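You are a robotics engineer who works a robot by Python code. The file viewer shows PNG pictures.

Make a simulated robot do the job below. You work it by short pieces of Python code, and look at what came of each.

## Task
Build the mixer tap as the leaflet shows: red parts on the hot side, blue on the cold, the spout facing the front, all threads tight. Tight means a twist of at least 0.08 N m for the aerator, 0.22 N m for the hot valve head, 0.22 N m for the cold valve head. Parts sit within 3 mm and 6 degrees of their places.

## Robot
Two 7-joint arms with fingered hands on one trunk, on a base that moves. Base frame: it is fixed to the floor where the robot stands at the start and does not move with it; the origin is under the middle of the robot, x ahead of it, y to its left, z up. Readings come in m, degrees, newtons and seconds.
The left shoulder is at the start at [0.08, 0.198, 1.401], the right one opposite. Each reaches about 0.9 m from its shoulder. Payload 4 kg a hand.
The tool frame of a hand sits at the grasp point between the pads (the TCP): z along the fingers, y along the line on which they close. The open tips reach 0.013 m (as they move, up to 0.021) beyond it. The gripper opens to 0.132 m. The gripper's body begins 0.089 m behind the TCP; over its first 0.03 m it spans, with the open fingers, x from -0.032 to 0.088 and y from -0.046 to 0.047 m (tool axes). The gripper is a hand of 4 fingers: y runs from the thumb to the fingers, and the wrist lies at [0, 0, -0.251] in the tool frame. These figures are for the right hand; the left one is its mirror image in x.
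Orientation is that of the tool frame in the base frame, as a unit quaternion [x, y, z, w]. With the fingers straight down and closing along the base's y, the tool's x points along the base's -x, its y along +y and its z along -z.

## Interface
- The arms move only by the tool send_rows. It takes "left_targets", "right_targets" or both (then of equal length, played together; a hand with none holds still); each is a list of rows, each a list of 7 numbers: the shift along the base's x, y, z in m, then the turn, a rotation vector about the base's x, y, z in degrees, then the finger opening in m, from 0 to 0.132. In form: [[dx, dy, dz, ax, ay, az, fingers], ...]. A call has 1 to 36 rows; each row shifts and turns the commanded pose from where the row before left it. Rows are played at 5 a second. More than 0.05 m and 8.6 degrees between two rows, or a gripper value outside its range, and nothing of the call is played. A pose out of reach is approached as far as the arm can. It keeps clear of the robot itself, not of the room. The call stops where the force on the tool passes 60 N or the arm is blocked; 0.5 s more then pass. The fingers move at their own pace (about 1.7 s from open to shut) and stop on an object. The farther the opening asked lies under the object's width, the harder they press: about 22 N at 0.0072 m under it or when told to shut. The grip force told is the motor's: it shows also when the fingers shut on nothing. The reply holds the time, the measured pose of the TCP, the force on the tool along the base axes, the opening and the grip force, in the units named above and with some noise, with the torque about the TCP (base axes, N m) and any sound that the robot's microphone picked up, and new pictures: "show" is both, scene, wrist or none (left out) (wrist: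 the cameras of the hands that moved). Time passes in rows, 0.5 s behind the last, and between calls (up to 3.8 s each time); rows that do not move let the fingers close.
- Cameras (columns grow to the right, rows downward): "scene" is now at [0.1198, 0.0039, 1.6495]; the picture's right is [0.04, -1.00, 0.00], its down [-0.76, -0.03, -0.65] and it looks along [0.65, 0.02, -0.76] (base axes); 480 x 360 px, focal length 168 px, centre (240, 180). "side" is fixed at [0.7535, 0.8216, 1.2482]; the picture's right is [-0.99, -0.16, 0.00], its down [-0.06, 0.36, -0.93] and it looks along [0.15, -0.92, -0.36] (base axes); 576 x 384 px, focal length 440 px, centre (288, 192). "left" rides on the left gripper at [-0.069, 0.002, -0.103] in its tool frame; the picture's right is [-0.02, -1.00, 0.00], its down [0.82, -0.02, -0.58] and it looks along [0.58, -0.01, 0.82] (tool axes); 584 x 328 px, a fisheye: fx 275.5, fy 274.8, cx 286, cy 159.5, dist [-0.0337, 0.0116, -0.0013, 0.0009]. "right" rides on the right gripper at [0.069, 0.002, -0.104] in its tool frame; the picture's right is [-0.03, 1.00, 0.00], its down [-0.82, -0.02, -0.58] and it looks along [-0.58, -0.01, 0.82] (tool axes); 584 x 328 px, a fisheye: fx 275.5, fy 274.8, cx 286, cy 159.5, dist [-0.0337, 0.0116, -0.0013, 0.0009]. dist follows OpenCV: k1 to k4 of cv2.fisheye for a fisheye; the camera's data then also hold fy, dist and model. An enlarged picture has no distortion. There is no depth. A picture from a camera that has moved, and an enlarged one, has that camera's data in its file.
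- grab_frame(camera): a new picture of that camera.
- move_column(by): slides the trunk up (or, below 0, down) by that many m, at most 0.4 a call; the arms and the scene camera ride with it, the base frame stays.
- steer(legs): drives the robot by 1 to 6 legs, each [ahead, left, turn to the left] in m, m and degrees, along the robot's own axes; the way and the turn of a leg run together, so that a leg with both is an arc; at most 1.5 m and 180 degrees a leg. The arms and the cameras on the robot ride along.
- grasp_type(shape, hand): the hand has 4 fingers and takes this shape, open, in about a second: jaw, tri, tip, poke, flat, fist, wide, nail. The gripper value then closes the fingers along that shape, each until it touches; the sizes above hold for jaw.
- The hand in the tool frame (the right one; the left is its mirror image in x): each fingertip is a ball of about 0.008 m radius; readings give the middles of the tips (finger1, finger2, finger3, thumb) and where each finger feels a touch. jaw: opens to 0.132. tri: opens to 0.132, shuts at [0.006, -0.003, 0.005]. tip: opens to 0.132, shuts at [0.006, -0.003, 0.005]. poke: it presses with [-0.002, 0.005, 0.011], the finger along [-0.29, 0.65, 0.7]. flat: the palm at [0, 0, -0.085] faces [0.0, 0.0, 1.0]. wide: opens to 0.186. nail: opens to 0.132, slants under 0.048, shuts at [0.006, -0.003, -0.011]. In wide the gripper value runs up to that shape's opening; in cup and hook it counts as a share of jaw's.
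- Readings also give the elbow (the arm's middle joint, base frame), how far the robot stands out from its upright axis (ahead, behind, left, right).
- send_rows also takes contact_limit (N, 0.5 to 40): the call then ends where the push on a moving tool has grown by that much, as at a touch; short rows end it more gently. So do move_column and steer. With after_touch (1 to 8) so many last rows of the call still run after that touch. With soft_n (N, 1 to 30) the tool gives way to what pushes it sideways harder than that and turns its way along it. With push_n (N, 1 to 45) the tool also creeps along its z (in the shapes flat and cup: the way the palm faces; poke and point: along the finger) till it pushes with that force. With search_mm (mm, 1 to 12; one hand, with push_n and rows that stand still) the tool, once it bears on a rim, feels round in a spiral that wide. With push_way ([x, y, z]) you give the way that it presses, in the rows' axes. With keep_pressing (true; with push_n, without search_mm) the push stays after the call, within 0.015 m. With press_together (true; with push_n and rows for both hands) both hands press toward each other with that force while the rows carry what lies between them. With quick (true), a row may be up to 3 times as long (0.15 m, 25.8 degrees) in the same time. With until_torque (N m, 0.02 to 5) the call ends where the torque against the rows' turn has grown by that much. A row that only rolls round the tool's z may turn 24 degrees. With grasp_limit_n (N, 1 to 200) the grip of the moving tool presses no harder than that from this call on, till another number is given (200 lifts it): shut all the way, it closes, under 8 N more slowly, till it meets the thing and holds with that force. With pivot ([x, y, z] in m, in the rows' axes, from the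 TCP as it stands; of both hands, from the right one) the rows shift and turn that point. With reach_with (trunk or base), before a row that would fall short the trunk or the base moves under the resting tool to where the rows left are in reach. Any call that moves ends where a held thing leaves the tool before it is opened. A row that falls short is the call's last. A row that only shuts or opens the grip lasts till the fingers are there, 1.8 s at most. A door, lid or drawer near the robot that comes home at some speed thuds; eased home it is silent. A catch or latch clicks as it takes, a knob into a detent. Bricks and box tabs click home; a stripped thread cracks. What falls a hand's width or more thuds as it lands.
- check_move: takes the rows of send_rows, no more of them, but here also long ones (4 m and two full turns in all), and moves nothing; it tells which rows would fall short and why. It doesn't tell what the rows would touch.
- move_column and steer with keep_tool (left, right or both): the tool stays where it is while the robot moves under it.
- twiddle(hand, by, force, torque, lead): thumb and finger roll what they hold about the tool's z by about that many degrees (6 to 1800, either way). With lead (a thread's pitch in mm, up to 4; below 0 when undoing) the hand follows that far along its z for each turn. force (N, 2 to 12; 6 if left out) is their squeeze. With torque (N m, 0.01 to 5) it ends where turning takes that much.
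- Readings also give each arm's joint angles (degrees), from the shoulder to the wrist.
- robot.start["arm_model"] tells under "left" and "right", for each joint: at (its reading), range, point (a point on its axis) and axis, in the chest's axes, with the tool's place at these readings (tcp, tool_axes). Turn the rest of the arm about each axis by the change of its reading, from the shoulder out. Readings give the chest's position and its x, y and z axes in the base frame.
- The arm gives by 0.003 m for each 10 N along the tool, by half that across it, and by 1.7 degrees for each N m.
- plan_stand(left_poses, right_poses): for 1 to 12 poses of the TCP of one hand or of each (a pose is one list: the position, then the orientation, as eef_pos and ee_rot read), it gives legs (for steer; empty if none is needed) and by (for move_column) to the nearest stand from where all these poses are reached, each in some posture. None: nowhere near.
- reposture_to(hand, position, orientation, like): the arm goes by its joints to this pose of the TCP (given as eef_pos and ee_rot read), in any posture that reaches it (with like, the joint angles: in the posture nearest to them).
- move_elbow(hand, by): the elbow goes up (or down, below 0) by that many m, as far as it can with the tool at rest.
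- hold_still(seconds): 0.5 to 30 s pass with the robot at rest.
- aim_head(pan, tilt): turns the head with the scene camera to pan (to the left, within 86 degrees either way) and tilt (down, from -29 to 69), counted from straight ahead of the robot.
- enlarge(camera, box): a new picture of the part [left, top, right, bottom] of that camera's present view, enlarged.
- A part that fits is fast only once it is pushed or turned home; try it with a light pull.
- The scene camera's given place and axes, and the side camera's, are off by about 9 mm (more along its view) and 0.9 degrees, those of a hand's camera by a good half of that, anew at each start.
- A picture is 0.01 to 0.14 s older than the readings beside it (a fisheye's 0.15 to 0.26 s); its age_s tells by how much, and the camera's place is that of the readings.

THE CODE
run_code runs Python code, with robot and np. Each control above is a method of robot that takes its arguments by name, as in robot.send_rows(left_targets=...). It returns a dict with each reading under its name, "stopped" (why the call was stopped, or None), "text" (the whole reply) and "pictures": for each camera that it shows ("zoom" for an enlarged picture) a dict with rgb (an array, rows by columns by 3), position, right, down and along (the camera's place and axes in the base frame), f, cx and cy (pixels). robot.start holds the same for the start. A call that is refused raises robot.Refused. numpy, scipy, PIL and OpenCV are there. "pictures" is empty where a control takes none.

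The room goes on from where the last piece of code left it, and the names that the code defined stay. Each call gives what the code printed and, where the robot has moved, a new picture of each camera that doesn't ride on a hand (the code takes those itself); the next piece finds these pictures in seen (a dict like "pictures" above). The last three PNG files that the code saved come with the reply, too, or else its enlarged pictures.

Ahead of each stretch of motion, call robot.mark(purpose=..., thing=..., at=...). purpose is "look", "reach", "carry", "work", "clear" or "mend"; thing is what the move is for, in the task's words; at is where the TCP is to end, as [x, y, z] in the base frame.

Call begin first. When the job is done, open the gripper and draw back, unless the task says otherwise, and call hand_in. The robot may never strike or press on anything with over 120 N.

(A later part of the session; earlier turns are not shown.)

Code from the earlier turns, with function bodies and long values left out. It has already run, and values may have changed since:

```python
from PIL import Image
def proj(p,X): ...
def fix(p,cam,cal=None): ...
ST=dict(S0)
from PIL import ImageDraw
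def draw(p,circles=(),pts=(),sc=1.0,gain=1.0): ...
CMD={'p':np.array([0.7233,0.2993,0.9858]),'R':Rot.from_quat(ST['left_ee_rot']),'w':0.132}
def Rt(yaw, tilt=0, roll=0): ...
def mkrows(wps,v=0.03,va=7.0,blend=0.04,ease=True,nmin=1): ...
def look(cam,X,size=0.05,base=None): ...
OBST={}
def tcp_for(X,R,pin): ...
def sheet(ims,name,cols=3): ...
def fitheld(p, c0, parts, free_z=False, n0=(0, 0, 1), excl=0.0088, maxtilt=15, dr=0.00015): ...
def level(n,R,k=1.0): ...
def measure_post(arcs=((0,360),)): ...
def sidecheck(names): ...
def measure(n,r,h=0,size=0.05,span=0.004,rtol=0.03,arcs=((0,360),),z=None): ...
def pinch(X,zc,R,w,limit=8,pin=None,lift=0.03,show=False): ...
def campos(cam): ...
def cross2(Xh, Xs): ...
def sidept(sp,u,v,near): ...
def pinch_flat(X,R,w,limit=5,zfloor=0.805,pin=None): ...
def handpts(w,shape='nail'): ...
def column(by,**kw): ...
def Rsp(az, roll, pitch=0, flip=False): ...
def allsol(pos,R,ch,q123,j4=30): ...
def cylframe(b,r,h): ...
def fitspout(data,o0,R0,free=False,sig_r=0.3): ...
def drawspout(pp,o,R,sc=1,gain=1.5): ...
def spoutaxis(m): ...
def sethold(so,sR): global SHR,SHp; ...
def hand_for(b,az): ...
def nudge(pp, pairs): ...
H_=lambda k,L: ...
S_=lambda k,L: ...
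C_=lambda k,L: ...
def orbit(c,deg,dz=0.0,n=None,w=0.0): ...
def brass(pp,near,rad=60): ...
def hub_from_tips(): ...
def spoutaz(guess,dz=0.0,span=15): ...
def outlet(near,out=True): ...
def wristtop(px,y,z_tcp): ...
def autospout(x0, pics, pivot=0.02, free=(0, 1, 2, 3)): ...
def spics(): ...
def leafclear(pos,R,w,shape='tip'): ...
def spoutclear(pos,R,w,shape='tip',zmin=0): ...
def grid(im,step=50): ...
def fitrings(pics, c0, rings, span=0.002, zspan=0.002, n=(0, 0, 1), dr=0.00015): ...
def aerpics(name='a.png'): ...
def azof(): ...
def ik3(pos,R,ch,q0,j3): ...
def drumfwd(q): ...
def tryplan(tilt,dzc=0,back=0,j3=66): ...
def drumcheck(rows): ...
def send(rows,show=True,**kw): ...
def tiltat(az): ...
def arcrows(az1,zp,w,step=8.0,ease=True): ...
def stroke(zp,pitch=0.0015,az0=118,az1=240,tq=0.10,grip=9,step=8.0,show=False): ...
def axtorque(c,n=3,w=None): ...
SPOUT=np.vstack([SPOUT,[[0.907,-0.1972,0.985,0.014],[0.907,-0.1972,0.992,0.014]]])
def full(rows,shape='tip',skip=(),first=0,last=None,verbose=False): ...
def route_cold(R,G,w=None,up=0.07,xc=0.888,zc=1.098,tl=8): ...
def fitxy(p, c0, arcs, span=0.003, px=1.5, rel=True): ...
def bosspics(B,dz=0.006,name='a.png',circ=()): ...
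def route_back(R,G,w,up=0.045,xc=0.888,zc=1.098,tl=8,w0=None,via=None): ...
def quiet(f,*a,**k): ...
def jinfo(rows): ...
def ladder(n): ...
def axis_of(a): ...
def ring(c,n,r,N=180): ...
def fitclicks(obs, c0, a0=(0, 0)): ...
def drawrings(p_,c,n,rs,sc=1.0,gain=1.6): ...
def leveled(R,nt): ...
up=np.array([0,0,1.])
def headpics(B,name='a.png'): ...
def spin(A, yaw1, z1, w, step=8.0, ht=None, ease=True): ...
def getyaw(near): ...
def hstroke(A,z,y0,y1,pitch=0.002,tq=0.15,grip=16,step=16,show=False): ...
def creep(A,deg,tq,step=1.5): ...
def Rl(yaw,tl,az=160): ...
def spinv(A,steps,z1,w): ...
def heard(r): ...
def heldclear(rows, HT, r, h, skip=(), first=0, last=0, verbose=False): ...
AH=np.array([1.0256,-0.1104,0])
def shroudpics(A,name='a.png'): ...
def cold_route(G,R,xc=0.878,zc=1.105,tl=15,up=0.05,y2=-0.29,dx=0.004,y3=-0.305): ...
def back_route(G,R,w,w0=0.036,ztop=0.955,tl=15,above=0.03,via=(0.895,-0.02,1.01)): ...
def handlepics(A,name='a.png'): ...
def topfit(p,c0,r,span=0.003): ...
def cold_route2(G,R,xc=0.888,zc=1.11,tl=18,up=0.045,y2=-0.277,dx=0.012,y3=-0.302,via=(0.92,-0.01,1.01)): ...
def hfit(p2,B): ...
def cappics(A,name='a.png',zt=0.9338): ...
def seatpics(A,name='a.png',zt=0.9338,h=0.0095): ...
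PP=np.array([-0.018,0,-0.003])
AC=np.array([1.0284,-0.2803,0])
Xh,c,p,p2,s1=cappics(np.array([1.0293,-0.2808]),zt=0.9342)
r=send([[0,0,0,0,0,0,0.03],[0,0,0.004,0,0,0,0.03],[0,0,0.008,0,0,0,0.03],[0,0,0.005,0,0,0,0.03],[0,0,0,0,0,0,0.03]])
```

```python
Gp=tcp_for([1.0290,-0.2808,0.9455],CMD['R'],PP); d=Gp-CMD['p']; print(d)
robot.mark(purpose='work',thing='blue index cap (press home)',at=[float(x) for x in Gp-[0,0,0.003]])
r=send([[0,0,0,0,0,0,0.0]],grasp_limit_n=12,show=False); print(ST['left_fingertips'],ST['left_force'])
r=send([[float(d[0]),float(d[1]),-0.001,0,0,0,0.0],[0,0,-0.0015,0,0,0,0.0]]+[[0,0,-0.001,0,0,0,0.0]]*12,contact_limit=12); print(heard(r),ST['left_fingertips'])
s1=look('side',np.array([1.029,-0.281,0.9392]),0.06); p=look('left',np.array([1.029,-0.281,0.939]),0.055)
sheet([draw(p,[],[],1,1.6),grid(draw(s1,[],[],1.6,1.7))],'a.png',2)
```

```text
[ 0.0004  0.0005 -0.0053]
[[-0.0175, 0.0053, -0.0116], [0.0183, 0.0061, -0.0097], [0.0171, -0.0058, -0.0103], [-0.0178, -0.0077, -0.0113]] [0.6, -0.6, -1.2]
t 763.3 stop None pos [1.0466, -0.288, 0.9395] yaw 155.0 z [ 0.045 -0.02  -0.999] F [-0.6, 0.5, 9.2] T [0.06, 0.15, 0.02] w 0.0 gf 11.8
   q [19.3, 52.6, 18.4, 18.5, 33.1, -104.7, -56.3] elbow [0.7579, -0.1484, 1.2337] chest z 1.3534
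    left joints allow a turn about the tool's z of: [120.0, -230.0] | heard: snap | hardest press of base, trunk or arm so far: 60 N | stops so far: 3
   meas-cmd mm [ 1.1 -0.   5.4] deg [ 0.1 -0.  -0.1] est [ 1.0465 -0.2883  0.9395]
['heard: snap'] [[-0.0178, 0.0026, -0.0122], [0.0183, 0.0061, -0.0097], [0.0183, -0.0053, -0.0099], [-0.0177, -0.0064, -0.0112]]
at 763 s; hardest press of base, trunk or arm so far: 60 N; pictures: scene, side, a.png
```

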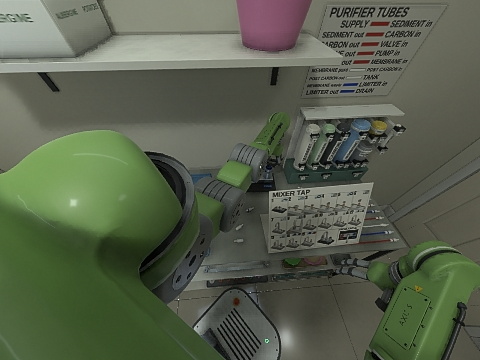

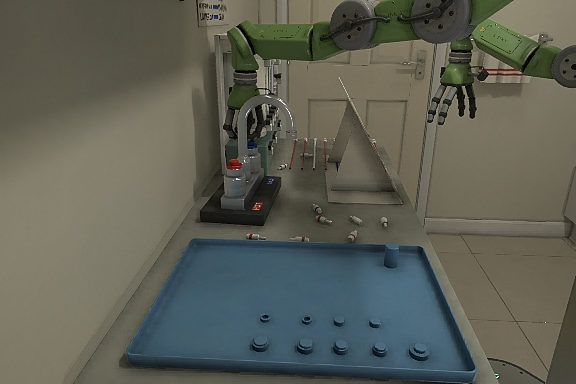

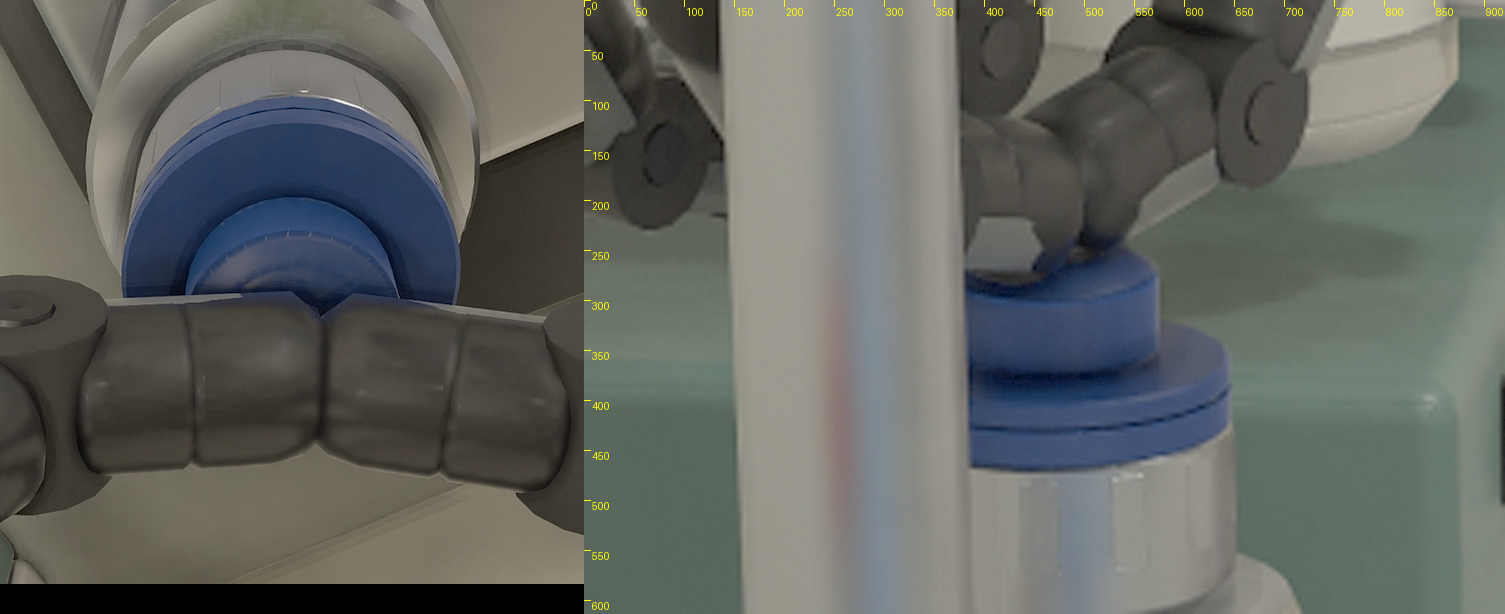

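```python
OBST['tap_cold']=[(AC[0],AC[1],0.0245,0.9097),(AC[0],AC[1],0.018,0.9345),(AC[0],AC[1],0.011,0.945)]
CMD['p']=CMD['p']-[0,0,0.0054]; p0=CMD['p']; END=np.array([0.885,0.04,1.01])
wps=[(p0+[-0.002,-0.001,0.04],CMD['R'],0.0),(np.array([0.995,-0.308,1.035]),Rt(-195,8),0.0),(np.array([0.903,-0.28,1.098]),Rt(-182,15),0.0),(np.array([0.895,-0.11,1.099]),Rt(-180,15),0.02),(END,Rt(-180,6),0.09)]
rows=mkrows(wps,v=0.034,blend=0.025)+[[0,0,0,0,0,0,0.09]]*2; T=full(rows,shape='nail',first=1,verbose=True); jinfo(rows)
assert T[:,:6].min()>14 and T[:,7].min()>24
robot.mark(purpose='clear',thing='mixer tap',at=[float(x) for x in END])
r=send(rows); print(heard(r))
s1=look('side',np.array([0.99,-0.19,0.96]),0.30); s2=look('scene',np.array([0.99,-0.195,0.93]),0.30); s3=look('left',np.array([1.02,-0.195,0.90]),0.25)
sheet([draw(s1,[],[],1.65,1.5),draw(s2,[],[],1.9,1.5),draw(s3,[],[],1.3,1.5)],'a.png',2)
```

```text
0 [ 1.046 -0.289  0.947] [9000 9000  179   83  108  160  232  240  386  626] [  19   51   22   19   34 -107  -55] 
1 [ 1.04  -0.291  0.974] [ 30  23 174 102 115 133 226 233 380 615] [  19   48   29   19   37 -113  -51] tap_cold
2 [ 1.023 -0.297  1.   ] [ 57  27 155 121 111 107 206 212 357 588] [  17   38   43   21   40 -120  -43] tap_cold
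3 [ 1.003 -0.304  1.025] [ 85  33 137 142 110  83 188 193 335 560] [  15   30   54   23   42 -125  -34] tap_cold
4 [ 0.979 -0.303  1.046] [109  36 121 164 114  62 166 171 310 528] [  14   21   65   26   44 -129  -26] tap_cold
5 [ 0.952 -0.295  1.064] [134  42 109 187 123  45 140 147 282 493] [  12   11   76   29   45 -134  -18] tap_cold
6 [ 0.926 -0.287  1.082] [162  54 105 212 137  40 115 126 255 459] [  10    2   86   31   45 -138  -11] tap_cold
7 [ 0.906 -0.272  1.095] [184  49 100 231 153  48  91 107 233 429] [  10   -6   94   35   46 -140   -6] tap_cold
8 [ 0.901 -0.242  1.098] [190  42  99 232 157  50  77  95 224 408] [  13  -11   94   43   51 -147   -4] tap_cold
9 [ 0.9   -0.209  1.098] [196  37 100 235 165  52  64  82 215 390] [  17  -16   95   49   54 -150   -5] tap_cold
10 [ 0.898 -0.176  1.099] [195  38 103 239 174  53  55  71 208 373] [  21  -20   95   54   58 -154   -5] tap_hot
11 [ 0.897 -0.143  1.099] [191  48 112 245 186  55  49  61 201 359] [  25  -23   95   59   62 -157   -6] tap_hot
12 [ 0.895 -0.11   1.095] [195  45 109 252 198  59  44  50 193 348] [  30  -26   95   63   64 -157  -10] tap_hot
13 [ 0.893 -0.081  1.082] [179  47 121 253 206  62  44  44 190 347] [  35  -28   94   64   66 -158  -13] tap_hot
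14 [ 0.891 -0.053  1.065] [165  60 139 253 213  70  47  41 187 349] [  40  -29   91   65   67 -157  -17] tap_hot
15 [ 0.889 -0.024  1.048] [156  82 160 255 220  79  52  41 186 354] [  45  -28   89   66   68 -157  -21] tap_hot
16 [0.887 0.004 1.031] [151 109 185 258 228  90  59  44 188 362] [  49  -27   85   67   69 -157  -26] tap_hot
17 [0.886 0.029 1.017] [149 132 208 263 235 100  65  49 191 371] [  53  -25   82   66   70 -157  -29] tap_hot
18 [0.885 0.04  1.01 ] [151 144 219 266 239 105  68  52 193 376] [  55  -24   81   66   70 -157  -31] tap_hot
19 [0.885 0.04  1.01 ] [151 144 219 266 239 105  68  52 193 376] [  55  -24   81   66   70 -157  -31] tap_hot
20 [0.885 0.04  1.01 ] [151 144 219 266 239 105  68  52 193 376] [  55  -24   81   66   70 -157  -31] tap_hot
rows 21 | hand: obst 30 (tap_cold,1) spout 23 leaf 99 | arm: spout 83 leaf 108 shelf 40 | trunk: back 44 drum 41 elbow 186 | reach 626 | q [  55  -24   81   66   70 -157  -31]
   jmin [  10  -29   22   19   34 -158  -55] jmax [  55   51   95   67   70 -107   -4]
t 768.3 stop None pos [0.8853, 0.0399, 1.0103] yaw 179.9 z [ 0.106 -0.    -0.994] F [0.1, 0.9, 0.0] T [-0.01, 0.0, 0.03] w 0.0889 gf 0.1
   q [53.9, -25.1, 82.7, 61.0, 60.8, -147.5, -38.7] elbow [0.5753, -0.0021, 1.1481] chest z 1.3587
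    left_mean force: [0.11, 0.05, 0.03] | left joints allow a turn about the tool's z of: [140.0, -220.0] | hardest press of base, trunk or arm so far: 60 N | stops so far: 3
   meas-cmd mm [-0.2  0.   0.1] deg [-0.  -0.1 -0. ] est [0.8848 0.04   1.0101]
[]
at 768 s; hardest press of base, trunk or arm so far: 60 N; pictures: scene, side, a.png
```

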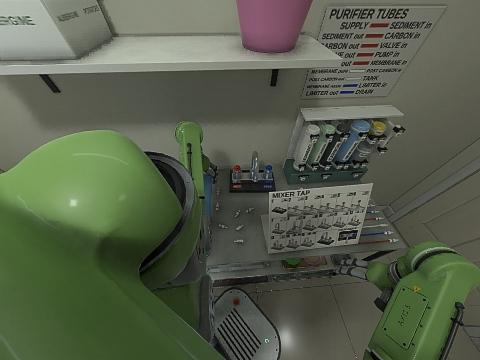

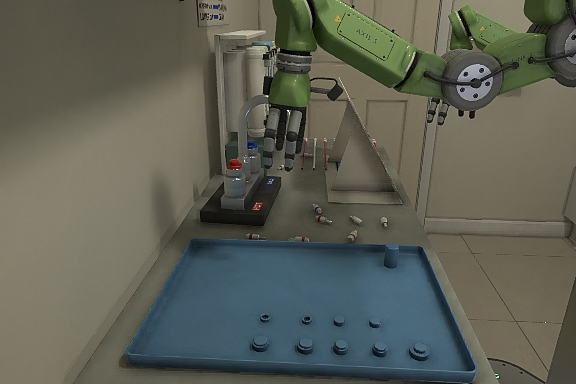

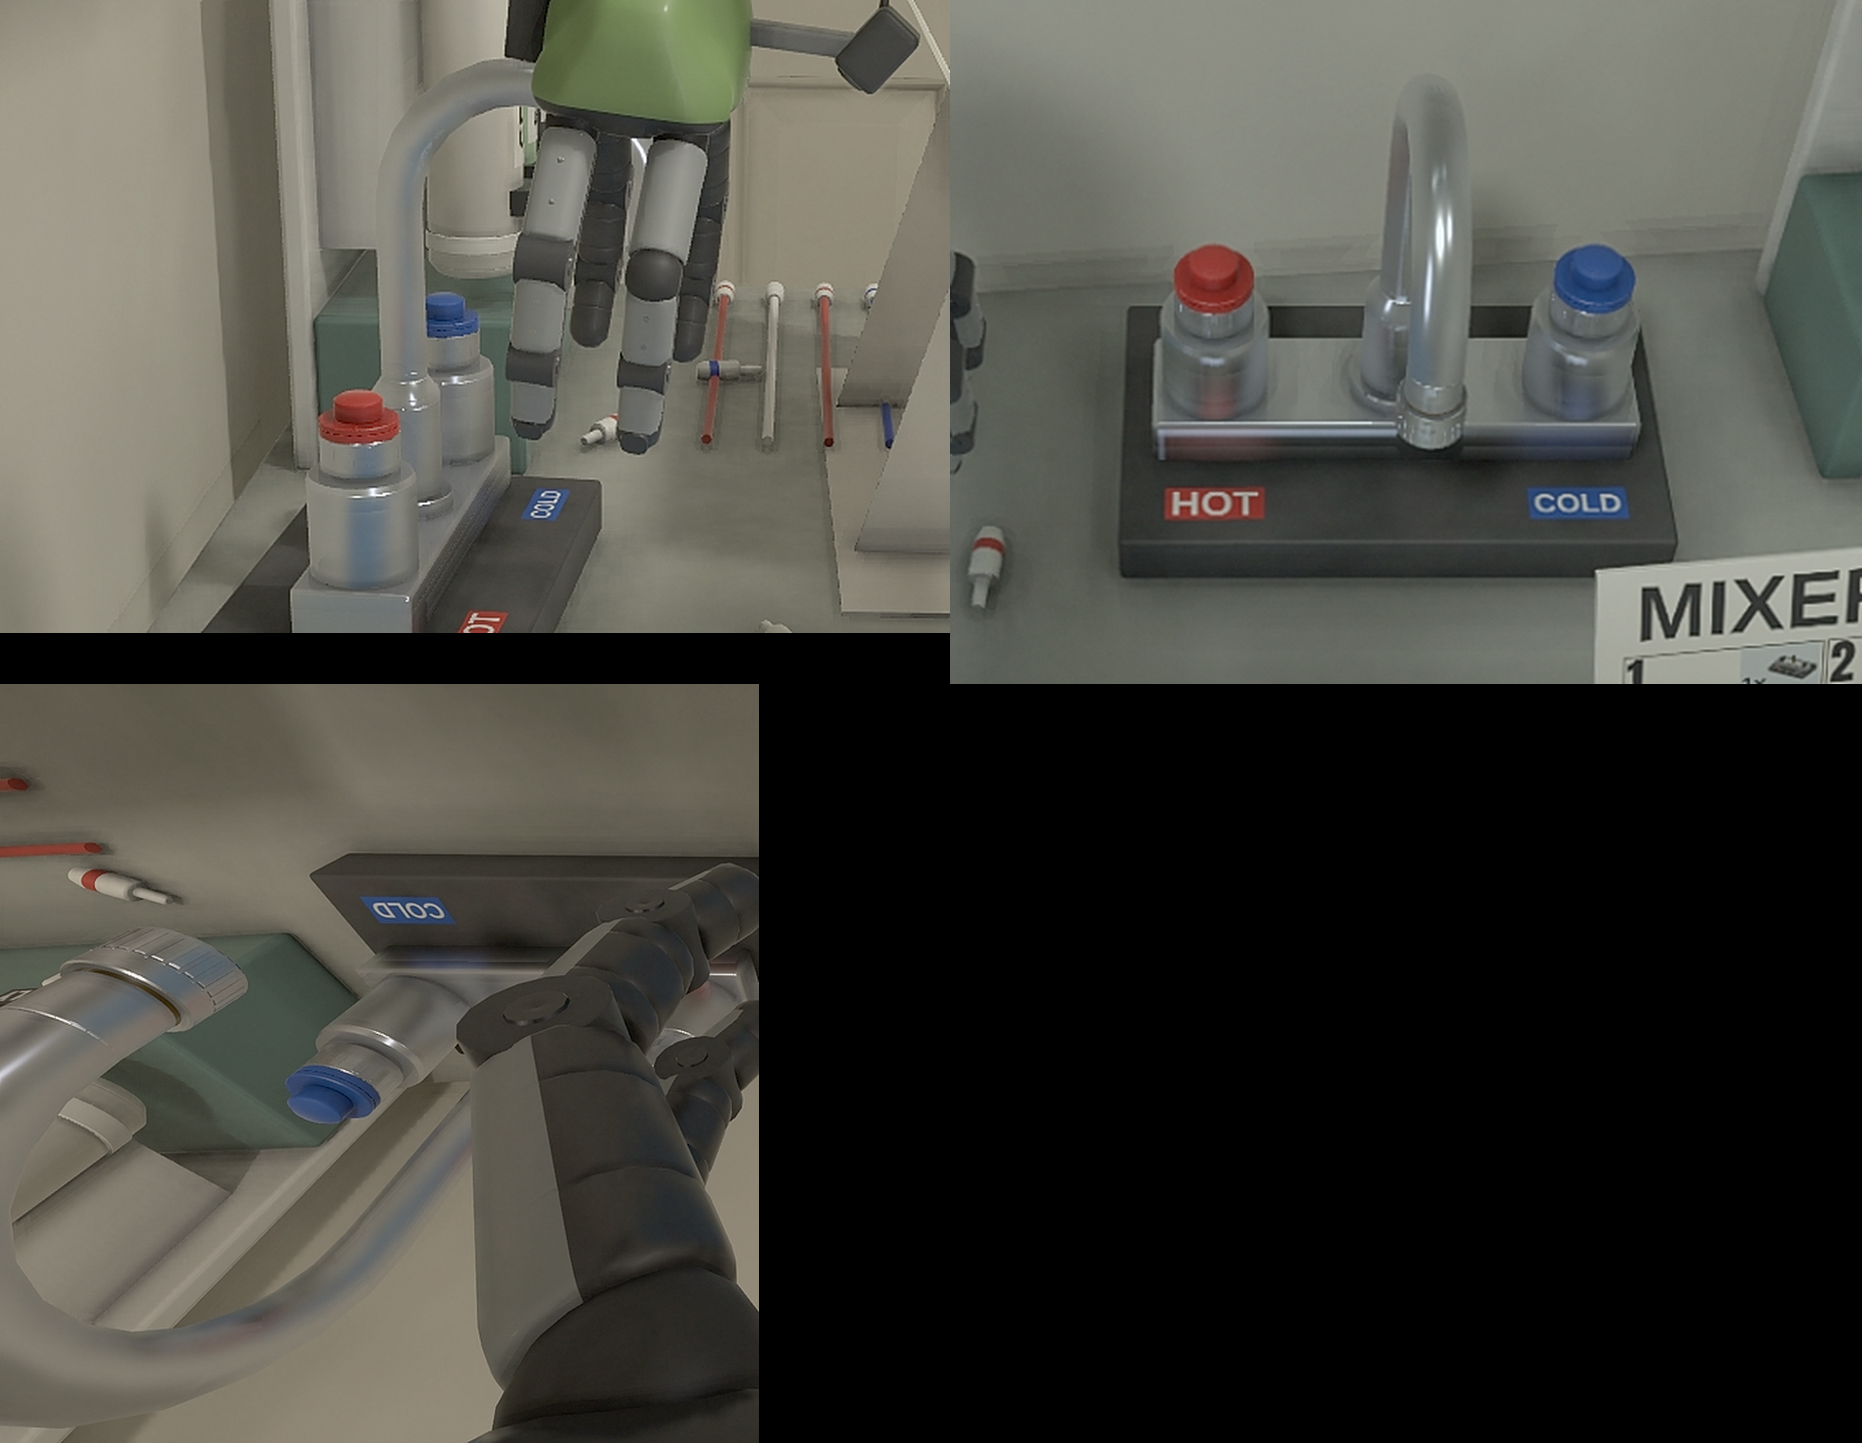

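```python
O=np.array([0.907,-0.1972,0.9785])
s2=look('scene',O+[0.02,0,0.02],0.16); s3=look('left',O+[0,0,0.005],0.08)
def ov(p,sc):
    im=drawrings(p,O,up,[(0.0138,0),(0.0138,0.016)],sc); D=ImageDraw.Draw(im); q=fix(p,p['cam'])
    for u,v in proj(q,SPOUT[:,:3])*sc: D.ellipse([u-1,v-1,u+1,v+1],fill=(255,0,255))
    return im
sheet([ov(s2,1.8),ov(s3,1.1)],'a.png',2)
a=robot.start['pictures']['side']['rgb']; b=seen['side']['rgb']
sheet([Image.fromarray(x).resize((950,633),Image.LANCZOS) for x in (a,b)],'b.png',2)
for n,A_ in (('hot',AH),('cold',AC)):
    s=look('side',np.array([A_[0],A_[1],0.91]),0.12); globals()['f_'+n]=drawrings(s,np.array([A_[0],A_[1],0]),up,[(0.0245,0.8617),(0.0232,0.909),(0.01785,0.9338),(0.011,0.9423)],1.6)
sheet([f_hot,f_cold],'c.png',2)
```

```text
at 768 s; hardest press of base, trunk or arm so far: 60 N; pictures: a.png, b.png, c.png
```

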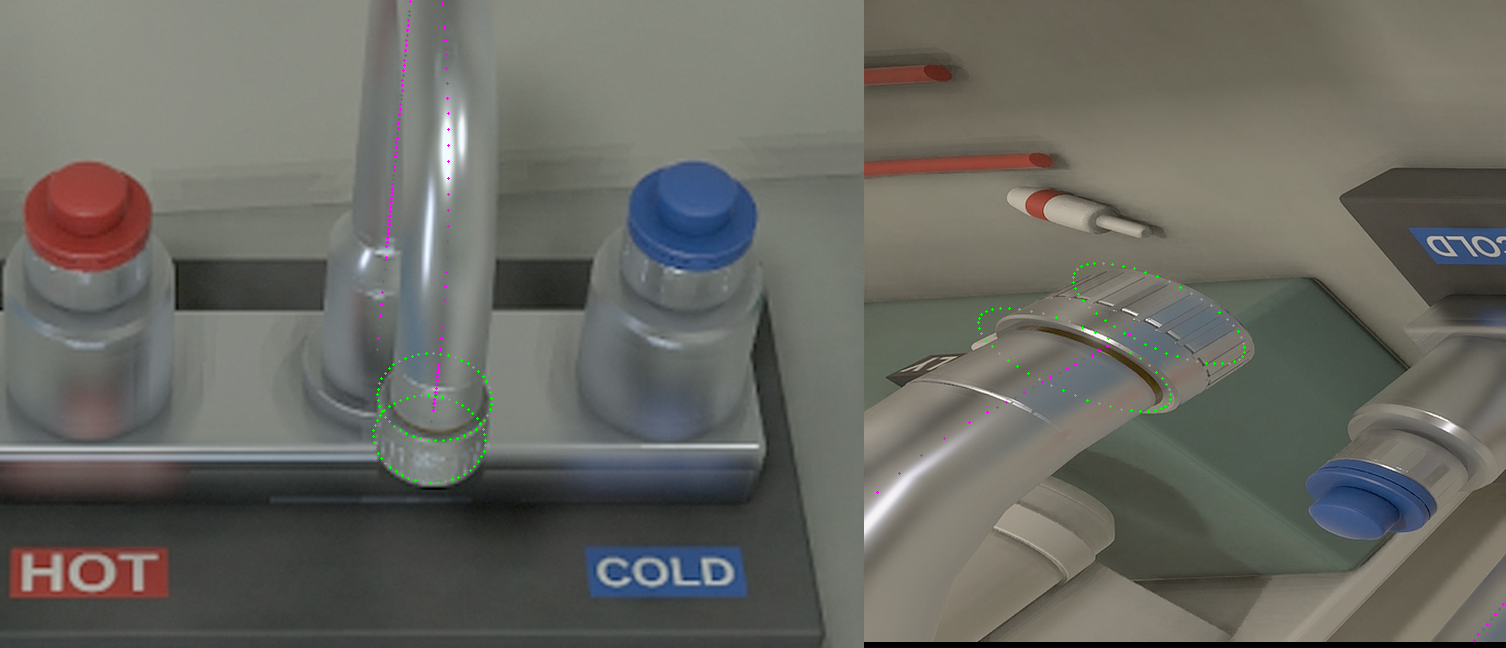

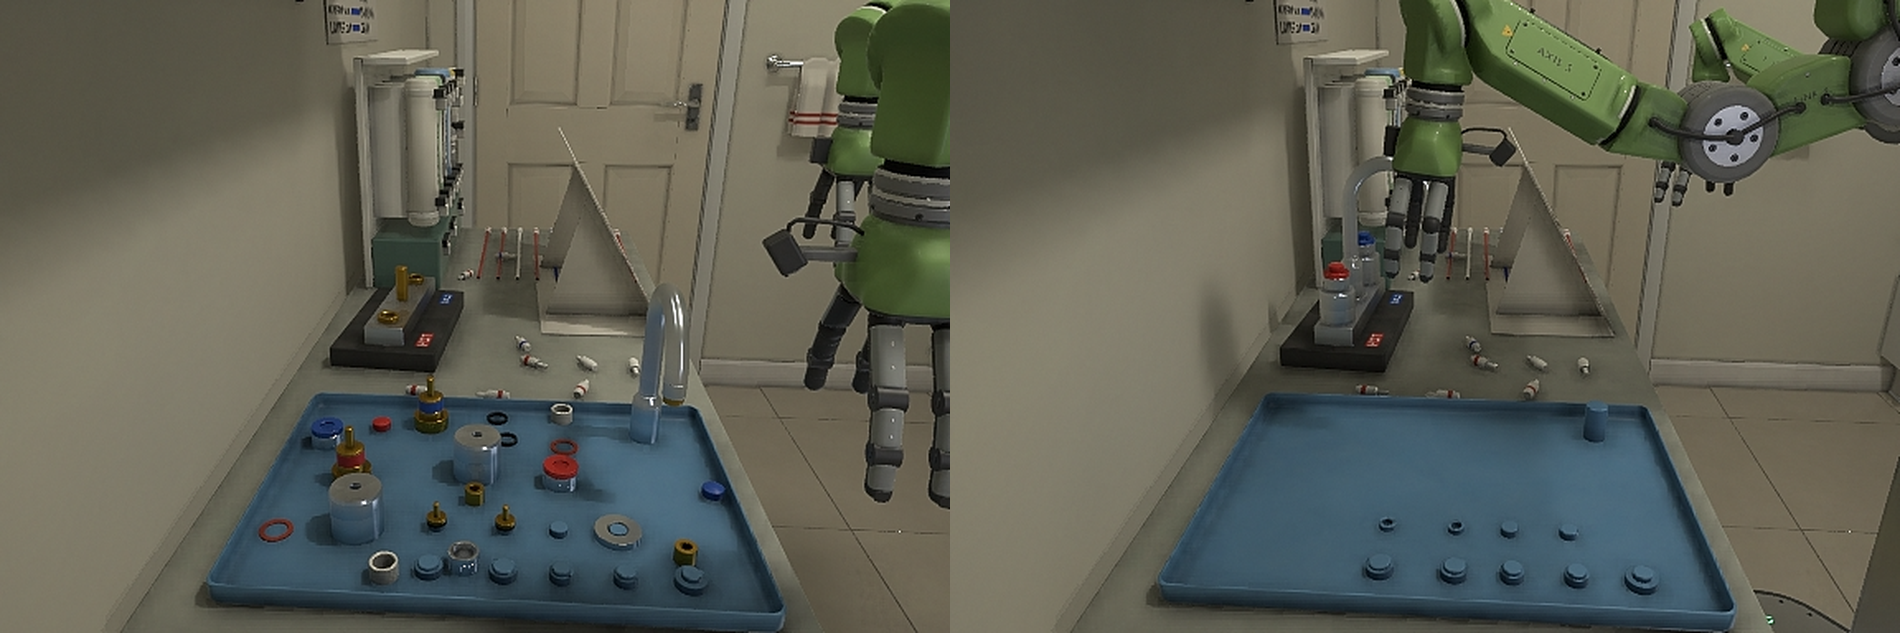

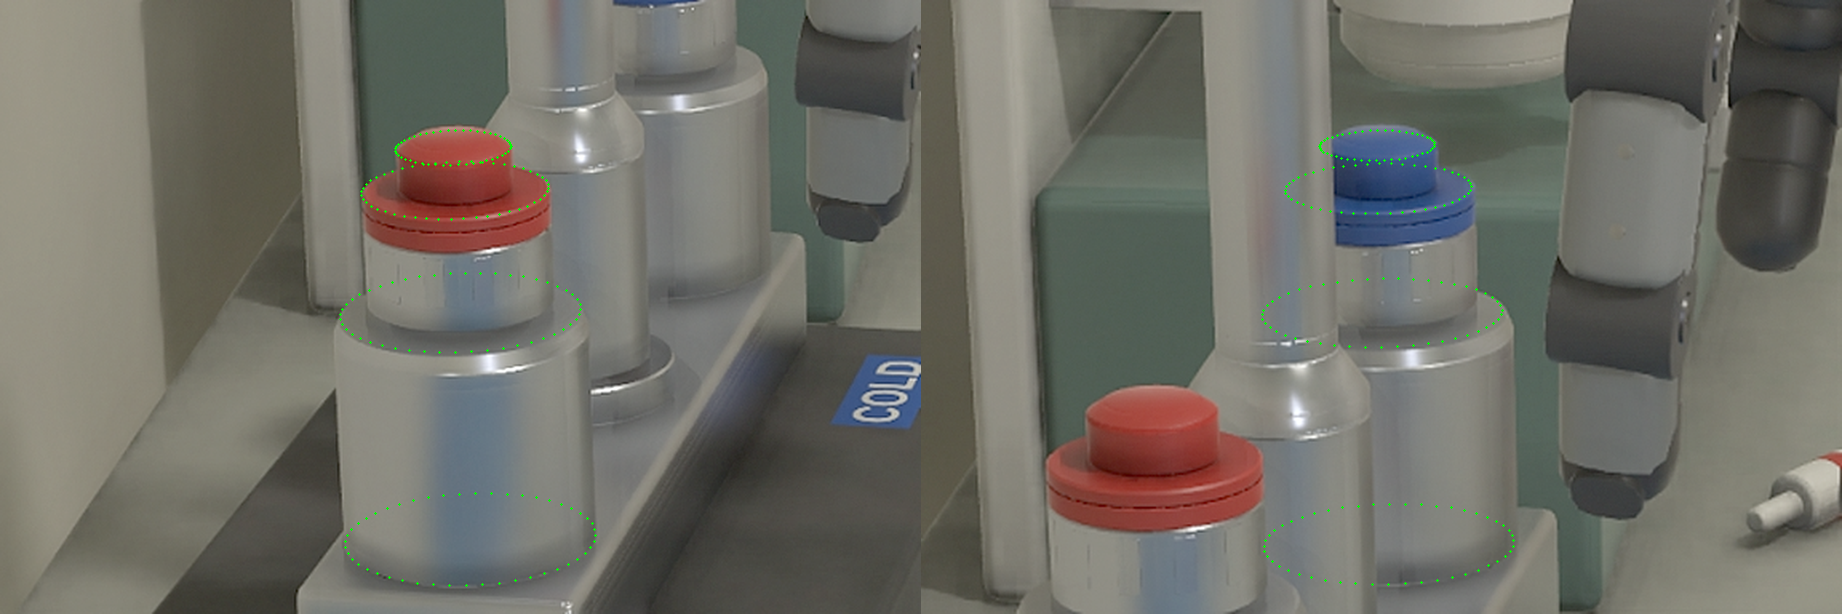

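Request:
hand_in()

```text
Handed in.
```

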